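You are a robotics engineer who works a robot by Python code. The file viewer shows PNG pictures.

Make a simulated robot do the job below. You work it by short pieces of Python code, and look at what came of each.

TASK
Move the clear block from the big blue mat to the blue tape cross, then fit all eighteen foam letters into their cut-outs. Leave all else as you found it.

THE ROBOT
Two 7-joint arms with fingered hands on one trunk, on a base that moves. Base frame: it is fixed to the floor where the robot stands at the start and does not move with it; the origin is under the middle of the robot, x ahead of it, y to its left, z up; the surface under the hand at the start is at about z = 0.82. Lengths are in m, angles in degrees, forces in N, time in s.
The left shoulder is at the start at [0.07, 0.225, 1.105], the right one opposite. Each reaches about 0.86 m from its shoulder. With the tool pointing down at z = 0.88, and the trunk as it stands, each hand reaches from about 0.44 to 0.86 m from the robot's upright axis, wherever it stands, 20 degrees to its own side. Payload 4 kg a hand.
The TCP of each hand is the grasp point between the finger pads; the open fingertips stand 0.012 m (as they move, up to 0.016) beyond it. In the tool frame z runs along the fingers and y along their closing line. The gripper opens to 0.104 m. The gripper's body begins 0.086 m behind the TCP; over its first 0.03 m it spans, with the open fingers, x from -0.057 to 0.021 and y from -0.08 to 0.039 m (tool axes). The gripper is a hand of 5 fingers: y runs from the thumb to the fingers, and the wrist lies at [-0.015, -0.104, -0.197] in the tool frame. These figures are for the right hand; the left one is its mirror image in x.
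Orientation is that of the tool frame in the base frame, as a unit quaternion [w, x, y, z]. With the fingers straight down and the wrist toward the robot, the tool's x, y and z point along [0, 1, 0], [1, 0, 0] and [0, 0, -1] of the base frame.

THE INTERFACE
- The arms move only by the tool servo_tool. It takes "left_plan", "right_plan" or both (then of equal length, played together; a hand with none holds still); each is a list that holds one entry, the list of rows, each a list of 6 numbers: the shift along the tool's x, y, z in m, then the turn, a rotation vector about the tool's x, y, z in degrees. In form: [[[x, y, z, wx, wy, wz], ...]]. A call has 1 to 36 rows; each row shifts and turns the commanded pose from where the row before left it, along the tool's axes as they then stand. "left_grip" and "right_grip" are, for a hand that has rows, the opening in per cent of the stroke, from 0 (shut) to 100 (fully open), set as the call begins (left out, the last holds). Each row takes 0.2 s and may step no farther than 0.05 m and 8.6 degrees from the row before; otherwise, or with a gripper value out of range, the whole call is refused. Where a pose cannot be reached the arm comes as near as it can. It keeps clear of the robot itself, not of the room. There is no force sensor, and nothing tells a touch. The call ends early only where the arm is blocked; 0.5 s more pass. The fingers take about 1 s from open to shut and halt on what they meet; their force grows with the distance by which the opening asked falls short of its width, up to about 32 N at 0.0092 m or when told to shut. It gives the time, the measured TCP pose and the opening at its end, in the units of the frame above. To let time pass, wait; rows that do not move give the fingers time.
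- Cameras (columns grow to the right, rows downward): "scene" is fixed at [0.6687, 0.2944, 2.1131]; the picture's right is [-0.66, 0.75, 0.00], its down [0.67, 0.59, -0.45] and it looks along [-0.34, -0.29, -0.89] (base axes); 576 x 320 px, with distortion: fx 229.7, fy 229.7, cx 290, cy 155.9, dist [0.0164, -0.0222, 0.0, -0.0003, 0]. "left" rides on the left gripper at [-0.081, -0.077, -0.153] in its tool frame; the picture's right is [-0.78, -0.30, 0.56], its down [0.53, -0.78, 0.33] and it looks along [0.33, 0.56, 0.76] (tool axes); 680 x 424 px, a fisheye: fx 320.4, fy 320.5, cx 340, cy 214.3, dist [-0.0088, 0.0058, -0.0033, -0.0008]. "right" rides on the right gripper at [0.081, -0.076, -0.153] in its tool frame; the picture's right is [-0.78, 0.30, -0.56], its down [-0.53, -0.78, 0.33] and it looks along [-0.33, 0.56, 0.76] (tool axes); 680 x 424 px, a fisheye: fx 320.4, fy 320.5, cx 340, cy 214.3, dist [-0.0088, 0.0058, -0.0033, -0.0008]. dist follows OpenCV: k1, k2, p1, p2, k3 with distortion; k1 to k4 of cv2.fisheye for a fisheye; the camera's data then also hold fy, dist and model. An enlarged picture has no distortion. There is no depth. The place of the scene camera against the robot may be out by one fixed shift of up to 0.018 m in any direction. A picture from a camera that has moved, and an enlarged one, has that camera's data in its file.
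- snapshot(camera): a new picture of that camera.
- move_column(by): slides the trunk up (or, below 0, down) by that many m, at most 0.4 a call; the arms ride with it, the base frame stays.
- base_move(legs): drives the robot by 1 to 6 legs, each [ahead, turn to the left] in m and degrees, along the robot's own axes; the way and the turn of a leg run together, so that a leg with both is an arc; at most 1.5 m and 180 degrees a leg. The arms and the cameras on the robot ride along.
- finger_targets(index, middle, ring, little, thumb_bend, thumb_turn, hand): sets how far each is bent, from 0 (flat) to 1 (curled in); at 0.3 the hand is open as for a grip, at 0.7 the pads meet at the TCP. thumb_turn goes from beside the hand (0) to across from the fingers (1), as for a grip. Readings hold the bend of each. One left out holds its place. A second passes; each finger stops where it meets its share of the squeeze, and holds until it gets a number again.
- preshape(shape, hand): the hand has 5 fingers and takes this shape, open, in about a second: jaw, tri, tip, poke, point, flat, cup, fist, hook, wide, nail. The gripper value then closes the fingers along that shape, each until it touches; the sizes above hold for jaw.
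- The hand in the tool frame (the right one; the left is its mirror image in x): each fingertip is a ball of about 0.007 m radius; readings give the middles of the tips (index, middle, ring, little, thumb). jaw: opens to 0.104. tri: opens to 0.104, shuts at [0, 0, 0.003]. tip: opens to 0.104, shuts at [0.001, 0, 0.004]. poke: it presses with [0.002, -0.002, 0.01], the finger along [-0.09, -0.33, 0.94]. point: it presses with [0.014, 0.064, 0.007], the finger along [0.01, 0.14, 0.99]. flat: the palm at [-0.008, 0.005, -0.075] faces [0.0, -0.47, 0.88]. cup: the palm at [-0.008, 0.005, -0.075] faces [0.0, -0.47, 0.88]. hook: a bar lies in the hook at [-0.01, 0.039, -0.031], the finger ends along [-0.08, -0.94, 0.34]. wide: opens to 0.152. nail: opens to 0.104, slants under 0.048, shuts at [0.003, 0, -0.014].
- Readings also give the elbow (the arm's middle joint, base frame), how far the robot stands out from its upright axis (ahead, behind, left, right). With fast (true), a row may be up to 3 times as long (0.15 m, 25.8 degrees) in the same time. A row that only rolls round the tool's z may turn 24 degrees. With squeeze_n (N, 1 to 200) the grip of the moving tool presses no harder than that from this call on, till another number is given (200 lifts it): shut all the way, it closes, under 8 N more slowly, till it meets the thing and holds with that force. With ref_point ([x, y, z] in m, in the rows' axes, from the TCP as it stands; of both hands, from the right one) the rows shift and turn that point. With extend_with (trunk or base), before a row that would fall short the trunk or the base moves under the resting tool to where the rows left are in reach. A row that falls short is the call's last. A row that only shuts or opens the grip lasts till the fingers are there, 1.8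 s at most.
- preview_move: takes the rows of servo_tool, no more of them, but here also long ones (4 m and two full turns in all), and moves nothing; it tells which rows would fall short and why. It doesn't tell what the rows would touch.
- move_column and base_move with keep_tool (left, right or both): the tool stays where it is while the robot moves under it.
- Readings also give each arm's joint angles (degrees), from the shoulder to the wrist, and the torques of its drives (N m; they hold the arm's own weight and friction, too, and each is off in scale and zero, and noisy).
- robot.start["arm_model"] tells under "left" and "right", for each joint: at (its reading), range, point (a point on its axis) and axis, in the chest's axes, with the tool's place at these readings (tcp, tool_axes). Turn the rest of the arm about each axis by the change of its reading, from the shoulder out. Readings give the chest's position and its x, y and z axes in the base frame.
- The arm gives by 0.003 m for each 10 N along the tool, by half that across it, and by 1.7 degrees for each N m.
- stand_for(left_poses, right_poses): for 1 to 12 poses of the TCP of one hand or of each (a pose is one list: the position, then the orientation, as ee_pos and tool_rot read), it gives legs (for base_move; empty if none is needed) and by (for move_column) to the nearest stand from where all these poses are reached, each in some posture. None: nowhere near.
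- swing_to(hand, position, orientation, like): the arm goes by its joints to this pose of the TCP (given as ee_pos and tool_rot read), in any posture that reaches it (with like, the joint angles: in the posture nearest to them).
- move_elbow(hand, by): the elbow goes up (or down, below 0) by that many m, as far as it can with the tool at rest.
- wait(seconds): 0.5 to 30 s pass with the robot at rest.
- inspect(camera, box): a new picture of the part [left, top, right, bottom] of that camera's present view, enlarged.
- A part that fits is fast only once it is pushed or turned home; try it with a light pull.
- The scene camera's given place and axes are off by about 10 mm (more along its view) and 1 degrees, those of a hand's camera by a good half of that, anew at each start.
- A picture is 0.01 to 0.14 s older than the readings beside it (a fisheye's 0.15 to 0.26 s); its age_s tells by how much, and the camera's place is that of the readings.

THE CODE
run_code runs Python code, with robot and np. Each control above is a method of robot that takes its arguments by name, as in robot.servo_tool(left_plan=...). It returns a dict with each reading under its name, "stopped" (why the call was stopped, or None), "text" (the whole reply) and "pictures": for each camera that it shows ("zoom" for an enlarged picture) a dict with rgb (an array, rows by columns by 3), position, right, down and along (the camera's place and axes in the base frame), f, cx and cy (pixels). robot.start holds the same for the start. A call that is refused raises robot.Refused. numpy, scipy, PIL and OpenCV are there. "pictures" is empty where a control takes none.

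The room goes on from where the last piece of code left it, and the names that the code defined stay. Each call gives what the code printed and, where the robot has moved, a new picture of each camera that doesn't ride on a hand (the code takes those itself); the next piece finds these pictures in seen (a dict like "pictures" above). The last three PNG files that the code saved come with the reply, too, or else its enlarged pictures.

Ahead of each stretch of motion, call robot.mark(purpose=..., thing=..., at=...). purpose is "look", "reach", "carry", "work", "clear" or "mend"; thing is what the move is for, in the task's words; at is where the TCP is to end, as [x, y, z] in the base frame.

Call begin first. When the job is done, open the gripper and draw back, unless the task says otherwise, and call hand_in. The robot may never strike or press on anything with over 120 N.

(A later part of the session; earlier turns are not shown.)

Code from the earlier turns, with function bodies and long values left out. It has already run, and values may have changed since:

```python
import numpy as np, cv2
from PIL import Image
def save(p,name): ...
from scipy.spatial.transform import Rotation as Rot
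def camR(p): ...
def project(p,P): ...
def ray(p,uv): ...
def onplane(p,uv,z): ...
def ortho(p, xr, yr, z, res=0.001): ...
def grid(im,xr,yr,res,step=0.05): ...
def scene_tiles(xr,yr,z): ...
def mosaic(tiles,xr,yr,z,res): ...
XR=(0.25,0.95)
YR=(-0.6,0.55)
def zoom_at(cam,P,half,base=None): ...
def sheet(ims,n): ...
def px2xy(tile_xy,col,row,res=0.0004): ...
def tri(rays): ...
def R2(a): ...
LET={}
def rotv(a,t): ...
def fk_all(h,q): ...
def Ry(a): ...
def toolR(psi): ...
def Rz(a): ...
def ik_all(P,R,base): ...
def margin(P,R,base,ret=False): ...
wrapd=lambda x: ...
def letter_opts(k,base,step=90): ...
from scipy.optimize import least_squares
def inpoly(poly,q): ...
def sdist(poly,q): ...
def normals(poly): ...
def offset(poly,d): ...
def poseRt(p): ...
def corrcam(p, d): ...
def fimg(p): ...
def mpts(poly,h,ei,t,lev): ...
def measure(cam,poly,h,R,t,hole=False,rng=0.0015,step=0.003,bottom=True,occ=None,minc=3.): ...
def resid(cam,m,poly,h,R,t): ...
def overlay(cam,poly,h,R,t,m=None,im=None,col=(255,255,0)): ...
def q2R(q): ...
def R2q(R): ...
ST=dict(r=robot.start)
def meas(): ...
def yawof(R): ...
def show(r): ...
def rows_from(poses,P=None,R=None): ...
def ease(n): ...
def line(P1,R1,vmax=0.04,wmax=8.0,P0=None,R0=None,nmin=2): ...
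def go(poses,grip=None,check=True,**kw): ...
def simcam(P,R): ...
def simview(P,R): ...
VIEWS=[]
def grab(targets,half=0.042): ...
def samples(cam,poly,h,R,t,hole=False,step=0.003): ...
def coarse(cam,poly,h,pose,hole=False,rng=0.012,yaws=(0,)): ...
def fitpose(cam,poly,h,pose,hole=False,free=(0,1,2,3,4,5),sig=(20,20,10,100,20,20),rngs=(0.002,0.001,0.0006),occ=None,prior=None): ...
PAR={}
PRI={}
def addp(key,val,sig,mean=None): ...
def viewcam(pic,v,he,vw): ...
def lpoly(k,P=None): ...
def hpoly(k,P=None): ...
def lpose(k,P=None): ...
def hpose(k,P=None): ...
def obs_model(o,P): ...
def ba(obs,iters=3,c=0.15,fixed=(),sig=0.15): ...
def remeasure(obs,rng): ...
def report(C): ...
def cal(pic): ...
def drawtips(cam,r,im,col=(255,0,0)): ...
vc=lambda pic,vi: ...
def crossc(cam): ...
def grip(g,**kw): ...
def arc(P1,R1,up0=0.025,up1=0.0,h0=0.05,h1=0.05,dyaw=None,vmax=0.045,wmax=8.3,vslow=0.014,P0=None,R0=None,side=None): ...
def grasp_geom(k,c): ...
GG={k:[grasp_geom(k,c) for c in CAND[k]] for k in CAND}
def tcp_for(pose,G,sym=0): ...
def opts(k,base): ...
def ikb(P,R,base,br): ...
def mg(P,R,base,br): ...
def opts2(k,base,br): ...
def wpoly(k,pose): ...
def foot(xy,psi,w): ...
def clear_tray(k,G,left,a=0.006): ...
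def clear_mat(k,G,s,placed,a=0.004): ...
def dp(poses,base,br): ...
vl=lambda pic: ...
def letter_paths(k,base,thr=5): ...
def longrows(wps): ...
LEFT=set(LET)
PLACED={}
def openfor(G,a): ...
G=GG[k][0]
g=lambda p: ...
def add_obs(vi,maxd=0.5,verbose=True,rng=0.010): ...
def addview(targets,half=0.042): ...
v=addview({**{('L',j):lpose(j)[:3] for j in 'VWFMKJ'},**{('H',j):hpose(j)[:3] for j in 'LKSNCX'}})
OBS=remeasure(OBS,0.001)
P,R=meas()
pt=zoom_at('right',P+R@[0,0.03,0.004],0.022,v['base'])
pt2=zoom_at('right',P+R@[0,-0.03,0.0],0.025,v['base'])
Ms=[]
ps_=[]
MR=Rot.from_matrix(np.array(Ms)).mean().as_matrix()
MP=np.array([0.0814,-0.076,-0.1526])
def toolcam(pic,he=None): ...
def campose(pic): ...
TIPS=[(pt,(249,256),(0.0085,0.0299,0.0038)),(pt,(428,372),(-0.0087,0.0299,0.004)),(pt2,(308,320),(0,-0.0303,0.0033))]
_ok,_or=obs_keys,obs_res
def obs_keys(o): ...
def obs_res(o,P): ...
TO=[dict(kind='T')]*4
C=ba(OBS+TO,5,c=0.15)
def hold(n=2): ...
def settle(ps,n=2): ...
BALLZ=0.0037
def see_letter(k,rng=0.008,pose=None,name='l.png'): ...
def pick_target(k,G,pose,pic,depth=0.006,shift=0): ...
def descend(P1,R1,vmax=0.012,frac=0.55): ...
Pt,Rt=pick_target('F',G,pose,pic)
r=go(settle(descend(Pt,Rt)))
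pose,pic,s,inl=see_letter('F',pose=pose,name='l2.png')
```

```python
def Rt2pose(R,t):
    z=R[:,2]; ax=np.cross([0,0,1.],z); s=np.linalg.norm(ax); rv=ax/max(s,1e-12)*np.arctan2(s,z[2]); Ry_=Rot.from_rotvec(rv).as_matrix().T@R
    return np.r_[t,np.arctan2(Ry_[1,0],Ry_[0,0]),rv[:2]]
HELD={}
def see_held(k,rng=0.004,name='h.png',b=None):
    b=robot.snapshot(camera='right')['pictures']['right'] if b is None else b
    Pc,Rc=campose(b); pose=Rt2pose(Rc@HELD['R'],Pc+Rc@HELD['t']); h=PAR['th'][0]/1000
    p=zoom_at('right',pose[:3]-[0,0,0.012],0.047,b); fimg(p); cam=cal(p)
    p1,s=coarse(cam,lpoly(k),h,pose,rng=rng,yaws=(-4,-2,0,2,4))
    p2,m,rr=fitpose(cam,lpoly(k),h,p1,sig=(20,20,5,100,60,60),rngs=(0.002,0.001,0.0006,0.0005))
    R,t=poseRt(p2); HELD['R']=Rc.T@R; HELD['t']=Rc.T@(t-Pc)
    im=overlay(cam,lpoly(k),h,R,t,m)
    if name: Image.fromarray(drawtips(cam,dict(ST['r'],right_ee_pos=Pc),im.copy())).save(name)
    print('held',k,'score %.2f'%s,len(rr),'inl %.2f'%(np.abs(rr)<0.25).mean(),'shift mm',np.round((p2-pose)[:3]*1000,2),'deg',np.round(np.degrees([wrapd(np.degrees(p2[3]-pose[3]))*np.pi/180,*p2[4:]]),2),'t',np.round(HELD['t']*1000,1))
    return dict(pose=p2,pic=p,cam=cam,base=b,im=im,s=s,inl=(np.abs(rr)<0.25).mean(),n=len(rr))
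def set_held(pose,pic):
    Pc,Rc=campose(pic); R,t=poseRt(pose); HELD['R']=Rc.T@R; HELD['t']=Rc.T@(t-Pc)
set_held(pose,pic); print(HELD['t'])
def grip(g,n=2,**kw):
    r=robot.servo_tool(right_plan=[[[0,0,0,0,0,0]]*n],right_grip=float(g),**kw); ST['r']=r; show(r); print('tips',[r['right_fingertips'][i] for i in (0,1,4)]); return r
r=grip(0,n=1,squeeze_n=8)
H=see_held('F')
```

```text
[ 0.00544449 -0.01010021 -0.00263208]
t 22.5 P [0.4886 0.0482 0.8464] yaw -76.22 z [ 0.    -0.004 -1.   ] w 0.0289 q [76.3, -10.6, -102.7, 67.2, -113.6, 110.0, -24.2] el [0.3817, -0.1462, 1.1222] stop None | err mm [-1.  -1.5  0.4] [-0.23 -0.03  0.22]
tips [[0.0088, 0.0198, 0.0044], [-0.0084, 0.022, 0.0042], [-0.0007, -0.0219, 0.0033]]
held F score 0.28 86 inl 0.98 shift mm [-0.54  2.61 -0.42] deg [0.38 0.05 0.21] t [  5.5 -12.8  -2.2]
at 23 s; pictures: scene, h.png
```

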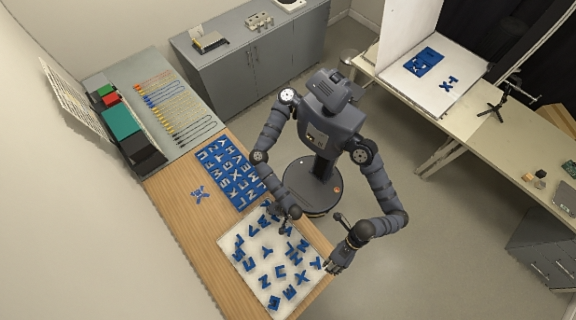

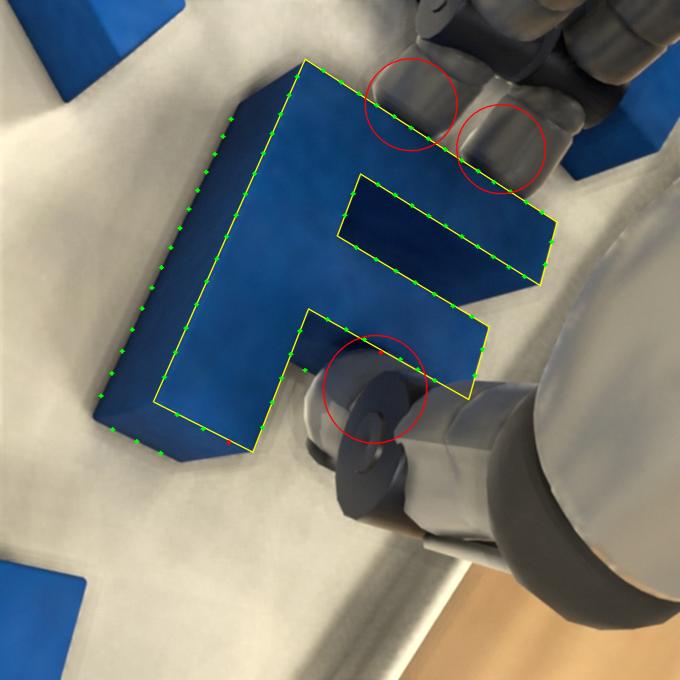

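```python
r=robot.wait(seconds=0.5); ST['r']=r; show(r); print([r['right_fingertips'][i] for i in (0,1,4)])
H=see_held('F')
```

```text
t 23.0 P [0.4886 0.0481 0.8463] yaw -76.22 z [ 0.    -0.004 -1.   ] w 0.0292 q [76.2, -10.6, -102.7, 67.2, -113.6, 110.0, -24.2] el [0.3817, -0.1462, 1.1222] stop None | err mm [-1.  -1.6  0.3] [-0.23 -0.03  0.22]
[[0.0076, 0.0194, 0.0038], [-0.0089, 0.0213, 0.0032], [-0.0006, -0.023, 0.0034]]
held F score 0.28 82 inl 0.96 shift mm [ 0.09 -1.5   0.48] deg [1.52 0.46 0.83] t [  5.3 -11.3  -2.7]
at 23 s; pictures: scene, h.png
```

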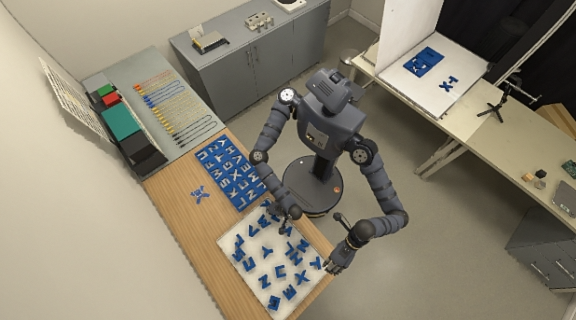

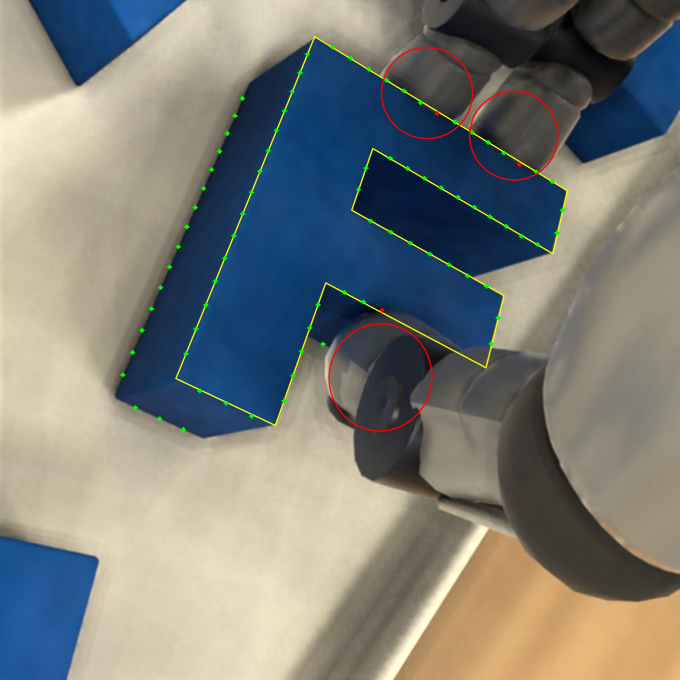

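```python
HANDPOLY=np.array([(325,240),(335,195),(370,150),(440,132),(480,140),(690,250),(690,430),(535,430),(478,328),(395,372),(300,360),(298,300),(330,280),(368,280),(385,255)],float)
def prism_occ(poly,h,R,t,Pw,C,pad=0.0015):
    p=(Pw-t)@R; c=R.T@(C-t); out=np.zeros(len(Pw),bool)
    for z in np.linspace(-h,0,6):
        f=(z-p[:,2])/(c[2]-p[:,2]); q=p[:,:2]+(c[:2]-p[:,:2])*f[:,None]; out|=(f>0)&(sdist(poly,q)<pad)
    return out
MAT=dict(R=np.eye(3),t=np.zeros(3))   # where the mat's model lies in the present view
def hole_Rt(k,M=None,sym=0):
    M=MAT if M is None else M; p=hpose(k); p[3]+=np.radians(sym); R,t=poseRt(p); return M['R']@R,M['R']@t+M['t']
def placed_Rt(j,M): R,t=PLACED[j]; return M['R']@R,M['R']@t+M['t']
def see_mat(k,b,held=None,nmax=7,rng=0.005,verbose=True,skip=()):
    bc=cal(b); th=PAR['th'][0]/1000; dep=PAR['dep'][0]/1000; M=dict(MAT); c0=hole_Rt(k)[1]; items=[]
    for j in sorted(LET,key=lambda j:np.linalg.norm(hpose(j)[:2]-hpose(k)[:2])):
        if j in skip: continue
        R,t=hole_Rt(j); uv=project(bc,t)
        if not(30<uv[0]<600 and 15<uv[1]<410 and np.hypot(uv[0]-340,uv[1]-214)<290) or np.linalg.norm(t-c0)>0.26: continue
        if sdist(HANDPOLY,uv)<-12 and j!=k: continue
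        p=zoom_at('right',t,0.046,b); fimg(p); items.append(dict(j=j,cam=cal(p),pic=p))
        if len(items)>=nmax: break
    def model(it,M):
        j=it['j']
        if j in PLACED: return (lpoly(j),th-dep,*placed_Rt(j,M))
        return (hpoly(j),dep,*hole_Rt(j,M))
    def occ_for(j,M):
        def occ(Pw,C):
            o=sdist(HANDPOLY,project(bc,Pw))<0
            if held is not None: o|=prism_occ(lpoly(k),th,*poseRt(held),Pw,C)
            for i in PLACED:
                if i!=j and np.linalg.norm(hpose(i)[:2]-hpose(j)[:2])<0.12: o|=prism_occ(lpoly(i),th-dep,*placed_Rt(i,M),Pw,C)
            return o
        return occ
    sh=[]
    for it in items:
        if it['j']==k: continue
        poly,h,R,t=model(it,M); p0=Rt2pose(R,t); p1,s=coarse(it['cam'],poly,h if it['j'] not in PLACED else 1e-4,p0,it['j'] not in PLACED,rng=rng); sh.append((s,*(p1-p0)[:3]))
    if sh:
        sh=np.array(sorted(sh,reverse=True)); M['t']=M['t']+np.median(sh[:3,1:],axis=0)
    M0=dict(M)
    def Mx(x): Rv=Rot.from_rotvec(x[3:]/1000).as_matrix(); return dict(R=Rv@M0['R'],t=Rv@(M0['t']-c0)+c0+x[:3]/1000)
    x=np.zeros(6)
    for rg in (0.0025,0.0012,0.0006,0.0005):
        M=Mx(x)
        for it in items: it['m']=measure(it['cam'],*model(it,M),hole=it['j'] not in PLACED,rng=rg,occ=occ_for(it['j'],M),bottom=it['j'] not in PLACED)
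        use=[it for it in items if it['m'] is not None]
        def f(x):
            M=Mx(x); return np.concatenate([resid(it['cam'],it['m'],*model(it,M)) for it in use]+[0.3*x/[10,10,5,8,8,20]])
        x=least_squares(f,x,loss='cauchy',f_scale=max(0.12,rg*150)).x
    M=Mx(x); rr=f(x)[:-6]; MAT.update(M); d=hole_Rt(k)[1]-hpose(k)[:3]
    if verbose: print('mat',' '.join('%s:%d/%.2f'%(it['j'],len(it['m']['t']),np.median(np.abs(resid(it['cam'],it['m'],*model(it,M))))) for it in use),'inl %.2f'%(np.abs(rr)<0.25).mean(),'off',np.round(d*1000,1),np.degrees(Rot.from_matrix(M['R']).as_rotvec()).round(2))
    return items,(np.abs(rr)<0.25).mean(),len(rr)
def tool_for(k,sym,gap):
    Rh,th_=hole_Rt(k,sym=sym); t=th_+Rh@[0,0,PAR['th'][0]/1000+gap]; R=Rh@HELD['R'].T; return t-R@HELD['t'],R
def rel(k,sym,pose):
    Rh,t_h=hole_Rt(k,sym=sym); R,t=poseRt(pose); th=PAR['th'][0]/1000; poly=lpoly(k)
    Rh0,_=hole_Rt(k); Bt=(np.c_[poly,np.full(len(poly),-th)]@R.T+t-t_h)@Rh0
    c=Rh.T@(t+R@[0,0,-th]-t_h); rv=np.degrees(Rot.from_matrix(Rh.T@R).as_rotvec())
    e=np.concatenate([np.linspace(Bt[i,:2],Bt[(i+1)%len(Bt),:2],6) for i in range(len(Bt))]); free=-sdist(hpoly(k),e).max()
    print('   bottom vs cut-out: du %.2f dv %.2f gap %.2f (%.1f..%.1f)'%(*(c*1000),Bt[:,2].min()*1000,Bt[:,2].max()*1000),'rot',rv.round(2),'free %.2f'%(free*1000))
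    return dict(c=c,rv=rv,free=free,zmin=Bt[:,2].min(),zmax=Bt[:,2].max())
def look_place(k,sym,name='h.png',rng=0.003):
    H=see_held(k,rng=rng,name=None); items,inl,n=see_mat(k,H['base'],H['pose']); H['rel']=rel(k,sym,H['pose']); H['minl']=inl; H['mn']=n
    im=overlay(H['cam'],hpoly(k),0,*hole_Rt(k),im=H['im'],col=(255,0,255))
    if name: Image.fromarray(np.hstack([im,np.clip(H['pic']['rgb']*1.5,0,255).astype(np.uint8)])).save(name)
    return H
Ph,Rh=tool_for('F',0,0.005); print(Ph,np.degrees(yawof(Rh)))
robot.mark(purpose='carry',thing='foam letter F',at=list(Ph-[0,0,0.012]))
r=go(settle(arc(Ph,Rh,up0=0.025,up1=0.012,h0=0.03,h1=0.04)))
LEFT.discard('F')
H=look_place('F',0); save(H['base'],'r.png')
```

```text
[ 0.53575492 -0.4647058   0.86349812] -9.531913036211254
t 26.7 P [ 0.5367 -0.467   0.8641] yaw -9.66 z [ 0.015  0.004 -1.   ] w 0.0285 q [95.1, 76.4, -123.0, 96.7, -126.2, 32.7, -125.6] el [0.1633, -0.5397, 1.2059] stop None | err mm [ 0.9 -2.3  0.6] [-0.16  0.22 -0.13]
held F score 0.24 79 inl 0.99 shift mm [-0.21  0.77 -0.22] deg [-0.9   0.13 -0.47] t [  6.  -11.6  -2.5]
mat F:5/0.11 W:84/0.04 G:88/0.05 S:131/0.06 inl 0.97 off [-1.9 -3.6 -1. ] [-0.06 -0.04 -0.06]
   bottom vs cut-out: du -3.40 dv 1.02 gap 4.69 (4.6..5.0) rot [ 0.4   0.25 -0.99] free -2.98
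at 27 s; pictures: scene, h.png, r.png
```

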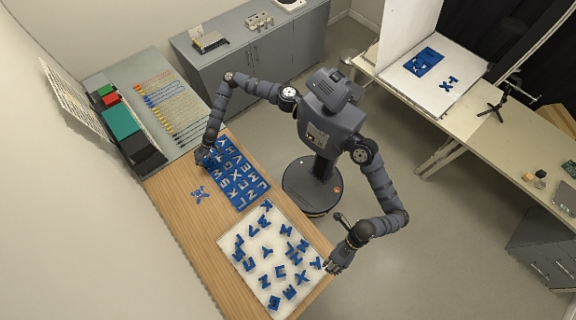

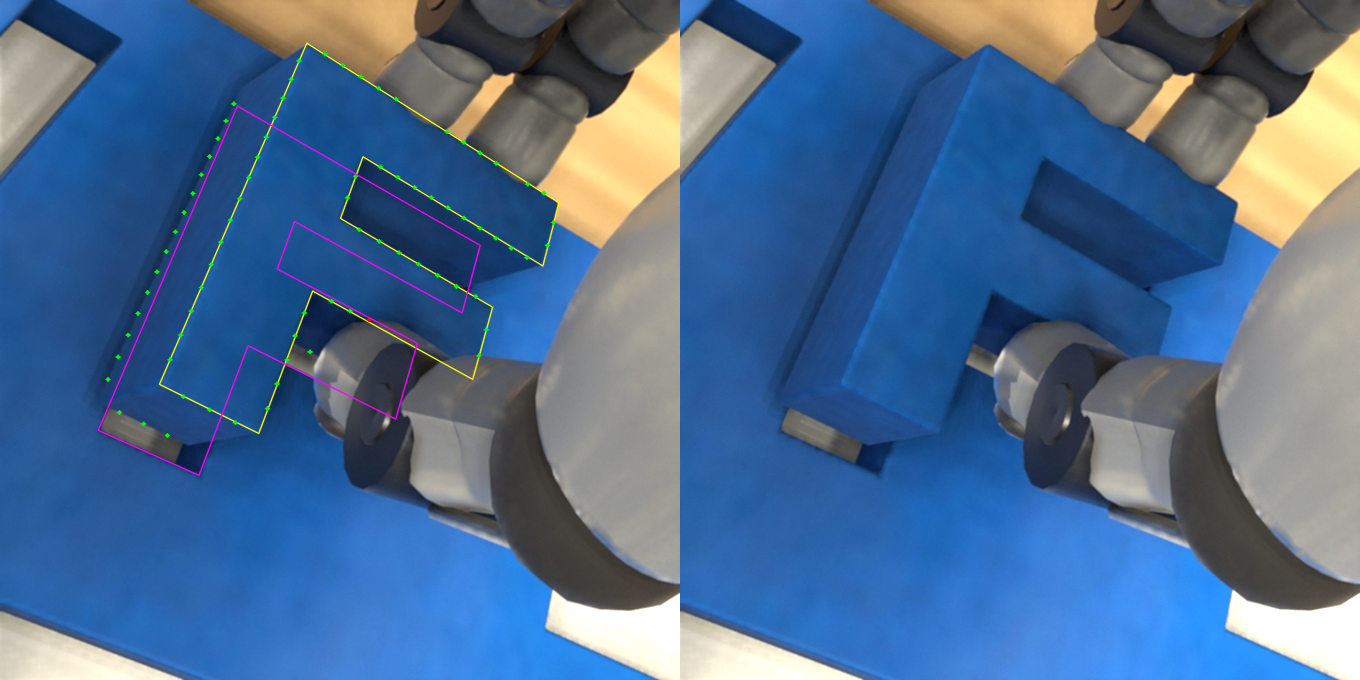

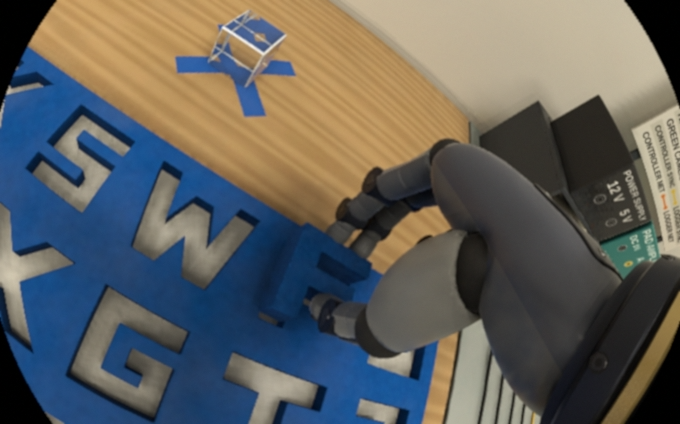

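```python
def place_target(k,sym,H,gap,rot_gain=1.0):
    Pc,Rc=campose(H['pic']); Pd,Rd=tool_for(k,sym,gap); dR=Rd@Rc.T
    print('   move',np.round((Pd-Pc)*1000,2),np.degrees(Rot.from_matrix(dR).as_rotvec()).round(2)); return ST['P']+Pd-Pc,dR@ST['R']
Pt,Rt=place_target('F',0,H,0.0015)
r=go(settle(line(Pt,Rt)))
H=look_place('F',0)
```

```text
move [-1.2  -2.99 -3.24] [-0.19  0.43  0.99]
t 27.5 P [ 0.5364 -0.469   0.8614] yaw -8.60 z [ 0.008 -0.001 -1.   ] w 0.0285 q [95.1, 76.3, -123.3, 95.9, -124.8, 31.9, -128.0] el [0.1649, -0.5419, 1.2052] stop None | err mm [ 1.8 -1.3  1.1] [-0.28  0.13 -0.06]
held F score 0.25 81 inl 0.96 shift mm [ 0.03  0.01 -0.07] deg [-0.03 -0.37  0.01] t [  6.  -11.6  -2.4]
mat F:16/0.12 W:87/0.03 G:85/0.07 S:131/0.06 inl 0.98 off [-0.7 -3.5 -0.2] [-0.16 -0.06 -0.03]
   bottom vs cut-out: du 0.14 dv 0.26 gap 2.06 (2.0..2.1) rot [-0.04 -0.21  0.04] free 0.52
at 28 s; pictures: scene, h.png
```

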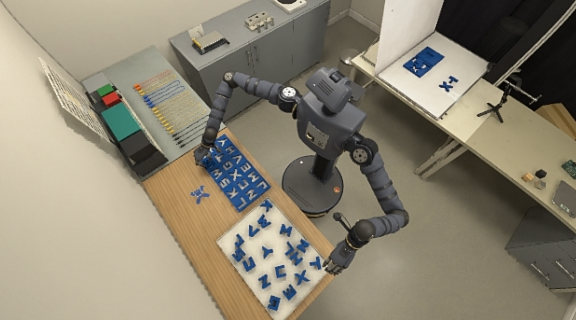

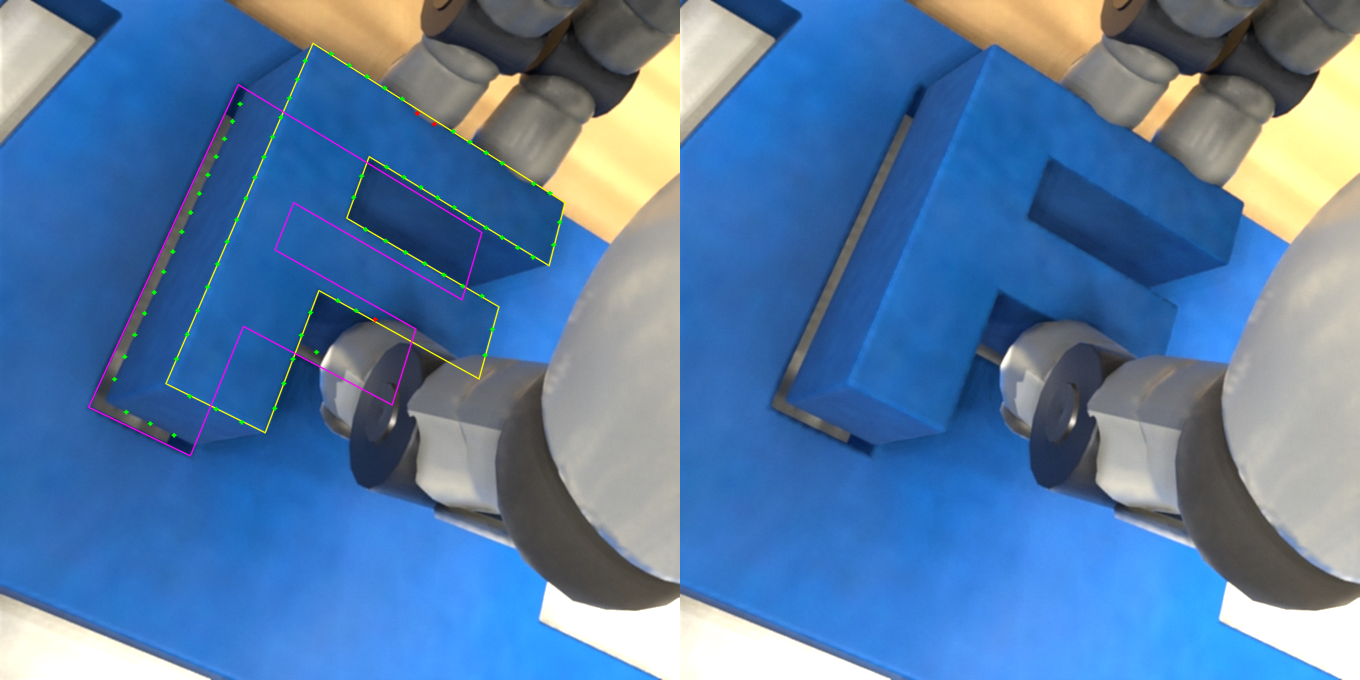

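```python
Pt,Rt=place_target('F',0,H,-0.007)
r=go(settle(descend(Pt,ST['R'],vmax=0.004,frac=0.3)))
H=look_place('F',0)
```

```text
move [-0.26  0.08 -9.07] [ 0.2  -0.07 -0.04]
t 28.8 P [ 0.5355 -0.4689  0.8517] yaw -8.60 z [ 0.008 -0.001 -1.   ] w 0.0285 q [93.6, 75.7, -123.4, 95.3, -126.4, 30.7, -126.3] el [0.1664, -0.5393, 1.2035] stop None | err mm [ 1.2 -1.3  0.5] [-0.28  0.13 -0.06]
held F score 0.25 71 inl 0.89 shift mm [ 0.47 -0.82 -1.27] deg [-0.16 -3.49  0.77] t [  5.3 -11.   -1.1]
mat F:22/0.05 W:87/0.05 G:101/0.07 S:131/0.08 inl 0.92 off [-1.6 -3.7  0.9] [-0.14 -0.1  -0.04]
   bottom vs cut-out: du 1.87 dv 0.22 gap -8.18 (-9.8..-6.9) rot [-0.4  -3.44 -0.09] free -1.09
at 29 s; pictures: scene, h.png
```

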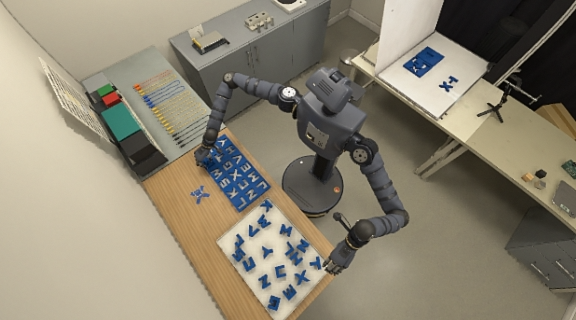

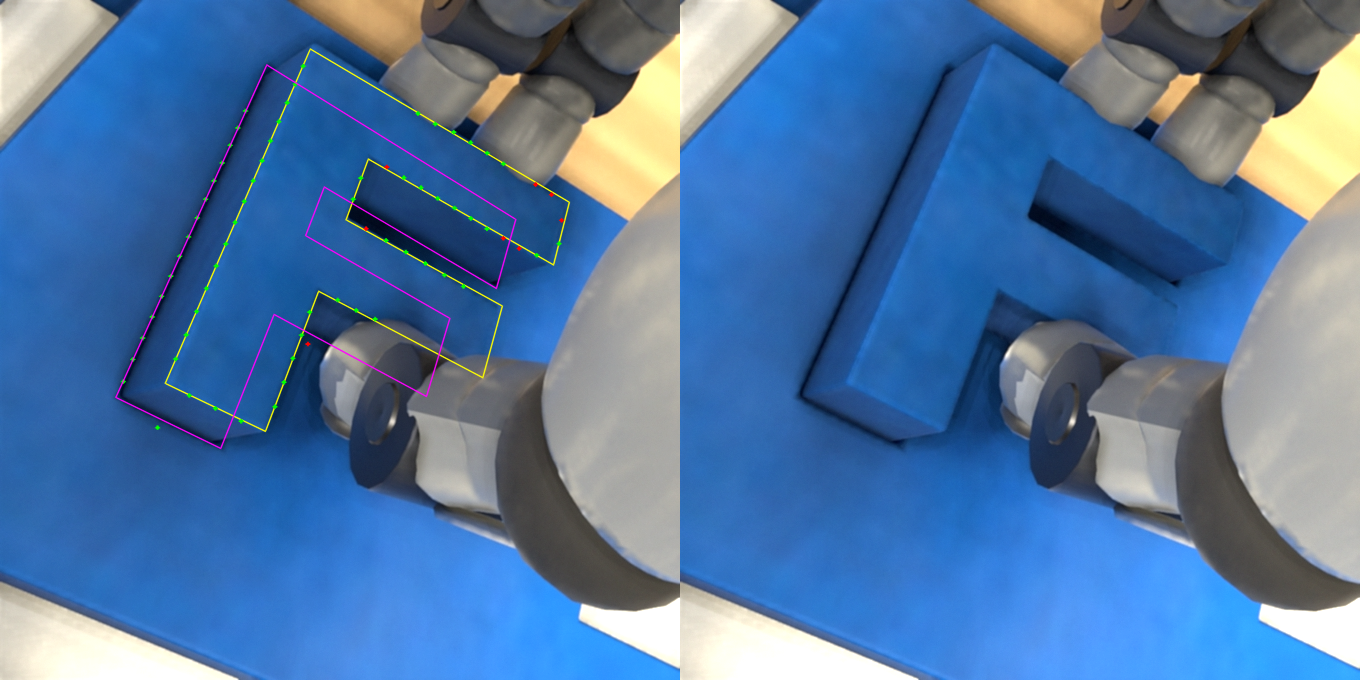

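```python
def fit_top(cam,k,pose,bc,sig=(3,3,5,30,40,40),rngs=(0.002,0.001,0.0006,0.0005),prior=None):
    poly=lpoly(k); pose=np.array(pose,float); p0=pose.copy() if prior is None else np.array(prior); sig=np.array(sig,float)
    occ=lambda Pw,C: sdist(HANDPOLY2,project(bc,Pw))<0
    for rng in rngs:
        m=measure(cam,poly,0.011,*poseRt(pose),rng=rng,bottom=False,occ=occ,step=0.002,minc=1.5)
        f=lambda x:np.r_[resid(cam,m,poly,0.011,*poseRt(p0+x/1000)),0.3*x/sig]
        pose=p0+least_squares(f,(pose-p0)*1000,loss='cauchy',f_scale=max(0.12,rng*150)).x/1000
    return pose,m,resid(cam,m,poly,0.011,*poseRt(pose))
HANDPOLY2=np.array([(380,255),(430,225),(480,225),(690,250),(690,430),(535,430),(478,328),(395,372),(362,340),(366,295)],float)
def check_seat(k,sym,name='s.png',b=None,heights=(0,0.002,0.004,0.007,0.011),update=True):
    b=robot.snapshot(camera='right')['pictures']['right'] if b is None else b
    was=PLACED.pop(k,None)
    items,inl,n=see_mat(k,b,skip=(k,)); th=PAR['th'][0]/1000; dep=PAR['dep'][0]/1000
    Rh,t_h=hole_Rt(k,sym=sym); p=zoom_at('right',t_h+[0,0,0.006],0.047,b); fimg(p); cam=cal(p); best=None
    for e in heights:
        p0=Rt2pose(Rh,t_h+Rh@[0,0,th-dep+e]); p2,m,rr=fit_top(cam,k,p0,cal(b),sig=(0.7,0.7,5,15,30,30))
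        sc=(np.abs(rr)<0.2)@np.minimum(m['g'],4)
        if best is None or sc>best[0]: best=(sc,p2,m,rr)
    _,p2,m,rr=best; R,t=poseRt(p2); c=Rh.T@(t-t_h); rv=np.degrees(Rot.from_matrix(Rh.T@R).as_rotvec())
    top=((np.c_[lpoly(k),np.zeros(len(lpoly(k)))]@R.T+t-t_h)@Rh)[:,2]-(th-dep)
    print('   seat',k,'du %.2f dv %.2f'%tuple(c[:2]*1000),'proud %.2f (%.1f..%.1f)'%((c[2]-th+dep)*1000,top.min()*1000,top.max()*1000),'rot',rv.round(2),len(rr),'inl %.2f'%(np.abs(rr)<0.25).mean())
    im=overlay(cam,lpoly(k),0.011,R,t,m); im=overlay(cam,hpoly(k),0,*hole_Rt(k),im=im,col=(255,0,255))
    if name: Image.fromarray(np.hstack([im,np.clip(p['rgb']*1.5,0,255).astype(np.uint8)])).save(name)
    PLACED[k]=(MAT['R'].T@R,MAT['R'].T@(t-MAT['t']))
    return dict(proud=c[2]-th+dep,top=top,c=c,rv=rv,pic=p,base=b)
S=check_seat('F',0,name='s0.png')
robot.mark(purpose='clear',thing='foam letter F',at=list(ST['P']))
r=grip(openfor(G,0.0045),n=5)
S=check_seat('F',0)
```

```text
mat W:88/0.06 G:101/0.06 S:131/0.08 inl 0.92 off [-1.6 -3.7  0.9] [-0.12 -0.08 -0.05]
   seat F du -0.39 dv -0.33 proud 4.78 (4.5..5.0) rot [-0.17  0.4  -0.02] 95 inl 0.94
t 30.8 P [ 0.5355 -0.4689  0.8518] yaw -8.60 z [ 0.008 -0.001 -1.   ] w 0.0398 q [93.6, 75.7, -123.4, 95.3, -126.4, 30.8, -126.4] el [0.1664, -0.5393, 1.2035] stop None | err mm [ 1.2 -1.3  0.6] [-0.28  0.13 -0.06]
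tips [[0.0088, 0.0283, 0.0046], [-0.0091, 0.0263, 0.0035], [0.0003, -0.028, 0.0029]]
mat W:88/0.06 G:100/0.06 S:131/0.08 inl 0.92 off [-1.6 -3.6  0.8] [-0.11 -0.06 -0.04]
   seat F du 0.12 dv -0.07 proud 0.33 (0.1..0.6) rot [-0.27  0.4  -0.14] 105 inl 1.00
at 31 s; pictures: scene, s0.png, s.png
```

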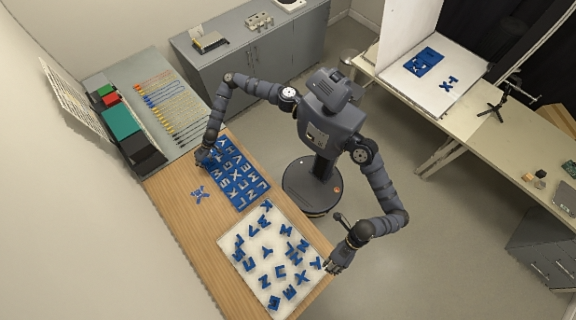

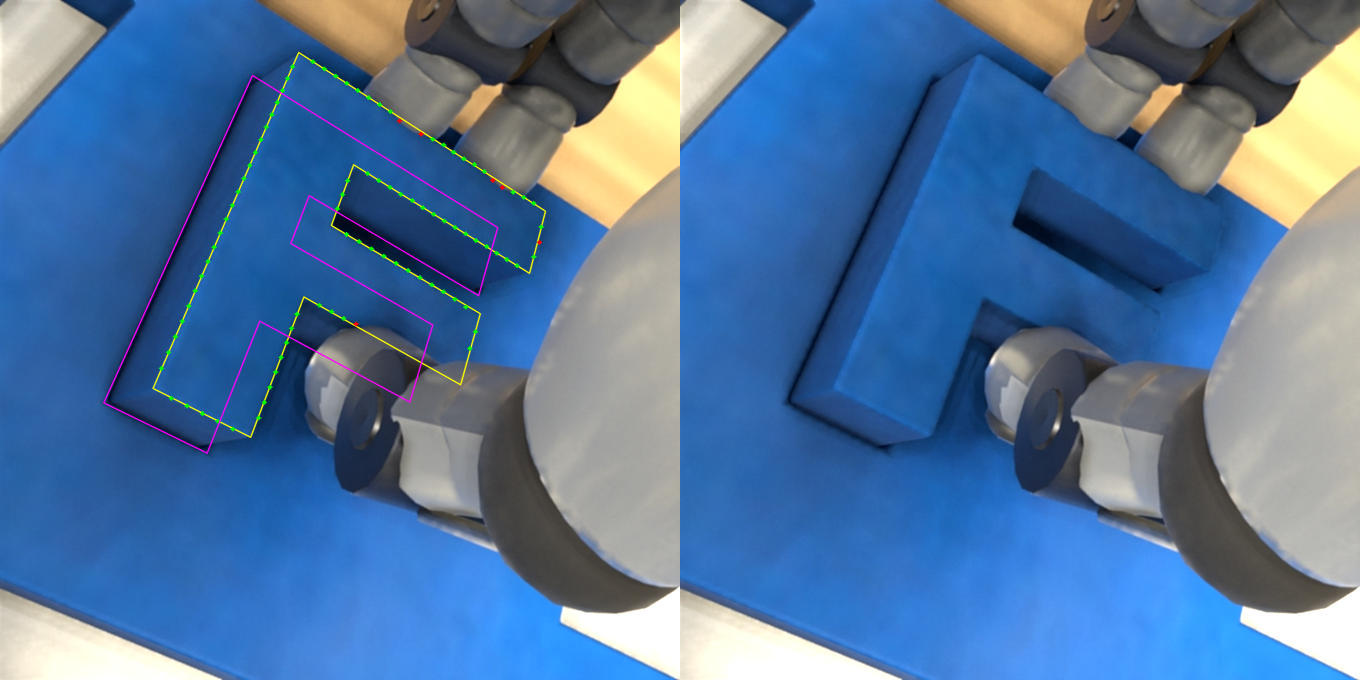

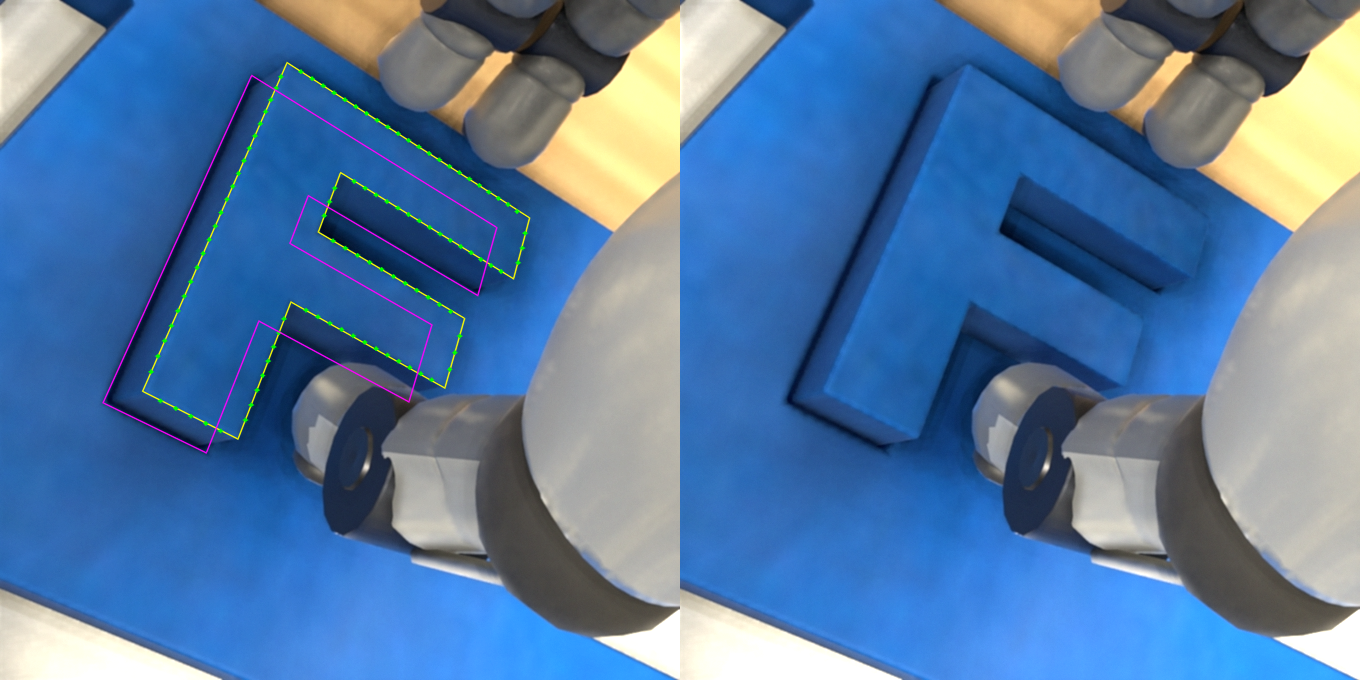

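```python
ST['open']=openfor(G,0.0045)
def base_now():
    r=ST['r']; return (*r['robot x, y, heading'],r['chest position'][2])
def preview(ps): return robot.preview_move(right_plan=[rows_from(ps)])['text'].split('\n')[0]
def to_letter(k,gi,dyaw=None,side=None,a=0.007,h=0.036,up0=0.018,setopen=False):
    G=GG[k][gi]; xy,ps=tcp_for(lpose(k),G); z=lpose(k)[2]-0.0023
    print('room on tray',[(j,round(c*1000,1)) for c,j in clear_tray(k,G,LEFT,a)[:3]])
    pa=settle(arc(np.r_[xy,z+h],toolR(ps),up0=up0,h0=0.04,h1=0.04,dyaw=None if dyaw is None else near(dyaw,ps),side=side))
    robot.mark(purpose='reach',thing='foam letter '+k,at=[*xy,z])
    g_=openfor(G,a) if setopen and abs(openfor(G,a)-ST['open'])>3.2 else None
    if g_ is not None: ST['open']=g_
    print(len(pa),'rows'); run(pa,g_); return G
def near(dyaw,ps):
    d=wrapd(np.degrees(ps-yawof(ST['R']))); return np.radians(d+360*round((dyaw-d)/360))
def run(pa,g_=None):
    if len(pa)<=36: return go(pa,grip=g_)
    t=preview(pa[1::2])
    if 'fall short' in t: raise RuntimeError(t)
    go(pa[:len(pa)//2],grip=g_); return go(pa[len(pa)//2:])
def down_to(k,G,a=0.007,depth=0.006,shift=0):
    pose,pic,s,inl=see_letter(k); assert s>0.22 and inl>0.85
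    Pt,Rt=pick_target(k,G,pose,pic,depth,shift); g_=openfor(G,a)
    if abs(g_-ST['open'])<3.2: g_=None
    else: ST['open']=g_
    robot.mark(purpose='reach',thing='foam letter '+k,at=list(Pt))
    go(settle(descend(Pt,Rt,vmax=0.011)),grip=g_)
    pose,pic,s,inl=see_letter(k,rng=0.003,pose=pose,name='l2.png'); Pn,_=pick_target(k,G,pose,pic,depth,shift); set_held(pose,pic)
    return Pn-ST['P']
G=to_letter('V',0,a=0.011,setopen=True)
pose,pic,s,inl=see_letter('V')
```

```text
room on tray [('J', np.float64(6.0)), ('J', np.float64(15.5)), ('W', np.float64(19.0))]
16 rows
t 34.2 P [0.6452 0.0221 0.8829] yaw 17.98 z [-0.002  0.004 -1.   ] w 0.0487 q [88.2, 11.7, -110.4, 74.3, -120.7, 46.8, -116.7] el [0.3989, -0.2737, 1.1867] stop None | err mm [-0.2  0.   0.4] [ 0.23  0.12 -0.24]
letter V score 0.15 28 inl 0.57 vs model [  6.6   9.1   4.6 -30.3   0.    0. ]
at 34 s; pictures: scene, l.png
```

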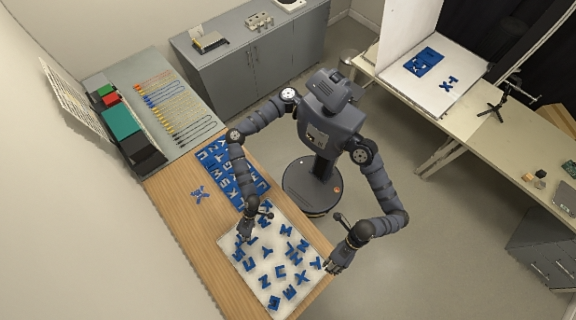

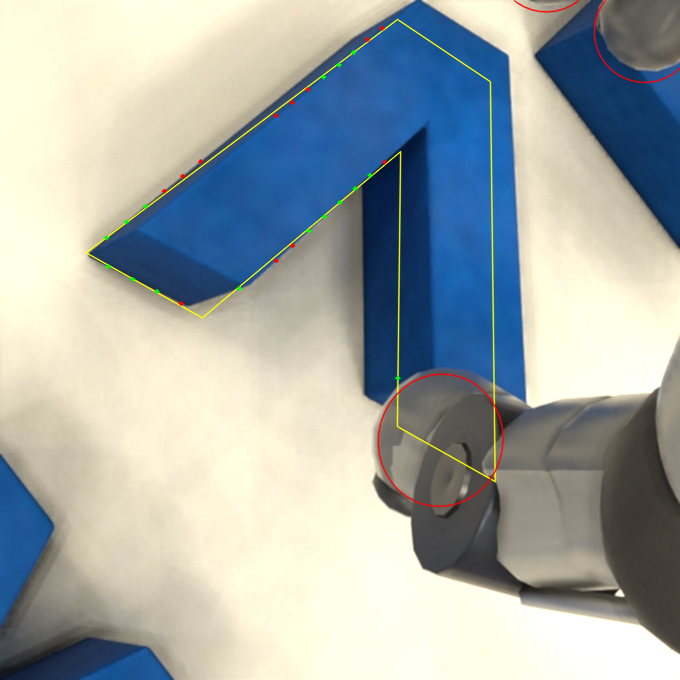

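```python
v=addview({('L',j):lpose(j)[:3] for j in LEFT},half=0.05); b=v['base']; print(campose(b)[0],ST['P'],np.degrees(yawof(campose(b)[1])))
new=add_obs(v['vi'],rng=0.02)
im=b['rgb'].copy()
for j in LEFT: overlay(cal(b),lpoly(j),0,*poseRt(lpose(j)),im=im)
Image.fromarray(im).resize((1360,848)).save('r.png')
```

```text
[0.64446448 0.02004422 0.88193946] [0.64544892 0.02208576 0.88248135] 17.946980777372442
9 L Z 0.3 96 0.99 [ 0.3 -2.5 -0.4  1.2 -6.8  0.3]
  skip L V 0.15
9 L S 0.21 58 1.0 [ 0.3 -2.1 -0.  -0.4 -1.6  0.7]
9 L Y 0.3 70 1.0 [ 0.9 -2.1 -1.1 -0.4 -1.2 -4.6]
9 L W 0.3 103 1.0 [ 0.6 -2.2 -0.7  0.9 -1.4 -3.4]
9 L L 0.3 80 0.94 [ 0.6 -2.2 -0.9 -3.   5.5 -0.7]
9 L C 0.3 83 1.0 [ 1.  -1.9 -1.3  0.6  0.9 -2.8]
9 L J 0.23 53 1.0 [ 1.3 -2.4 -1.  -1.2 -1.7 -1.2]
9 L U 0.3 102 1.0 [ 0.6 -2.3 -0.4  0.8 -1.  -0.7]
at 34 s; pictures: r.png
```

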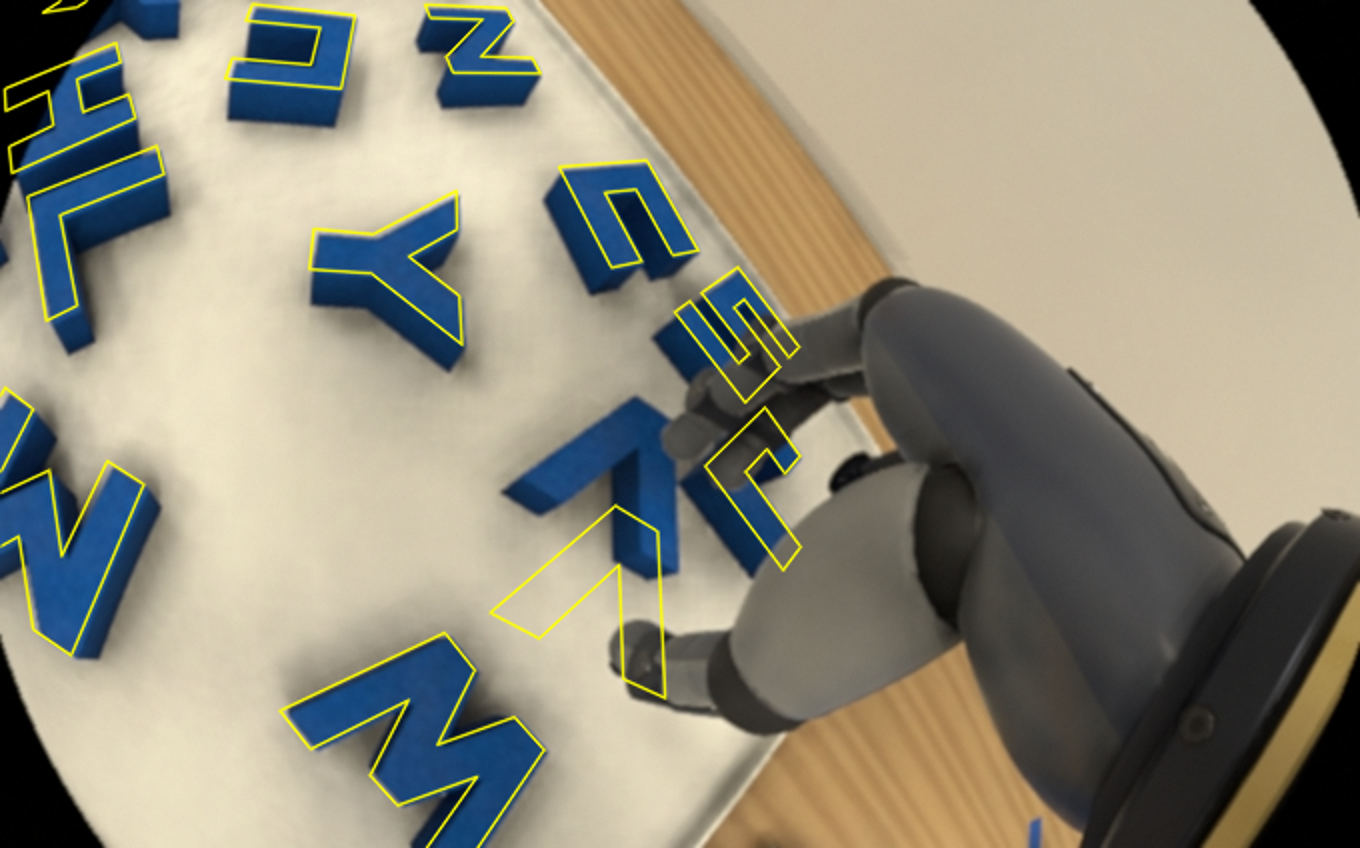

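```python
r=robot.wait(seconds=1.0); ST['r']=r; show(r)
b=robot.snapshot(camera='right')['pictures']['right']
P_=onplane(cal(b),(318,199),0.849)[0]; P_old=lpose('V'); print(P_,P_old)
g0=P_old.copy(); g0[:2]=P_[:2]+R2(P_old[3])@[0.008,0.025]*1
bl=zoom_at('right',g0[:3],0.06,b); fimg(bl)
p1,s=coarse(cal(bl),lpoly('V'),0.0212,g0,rng=0.02,yaws=range(-20,21,4)); print(p1,s)
pose,pic,s,inl=see_letter('V',rng=0.003,pose=p1); print(pose,np.degrees(pose[3]))
im=b['rgb'].copy()
for j in LEFT: overlay(cal(b),lpoly(j),0,*poseRt(lpose(j) if j!='V' else pose),im=im)
Image.fromarray(im).resize((1360,848)).save('r.png')
T3=scene_tiles(XR,YR,0.83); Image.fromarray(grid(mosaic(T3,XR,YR,0.84,0.001),XR,YR,0.001)).save('m0.png')
```

```text
t 35.5 P [0.6452 0.0217 0.883 ] yaw 17.98 z [-0.002  0.004 -1.   ] w 0.0487 q [88.2, 11.8, -110.4, 74.4, -120.8, 46.8, -116.6] el [0.3969, -0.2745, 1.1869] stop None | err mm [-0.2 -0.4  0.5] [ 0.23  0.12 -0.24]
[0.69140707 0.05474337 0.849     ] [0.63462053 0.01852122 0.84878135 1.88880853 0.         0.        ]
[0.68505917 0.04992526 0.84878135 1.88880853 0.         0.        ] 0.2706700575394753
letter V score 0.27 70 inl 1.00 vs model [  0.4  -0.7  -0.2 -25.6  -3.1  -3.3]
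[ 0.6854948   0.0491964   0.84855557  1.86323679 -0.00314236 -0.00329859] 106.75560417822427
at 35 s; pictures: scene, l.png, r.png, m0.png
```

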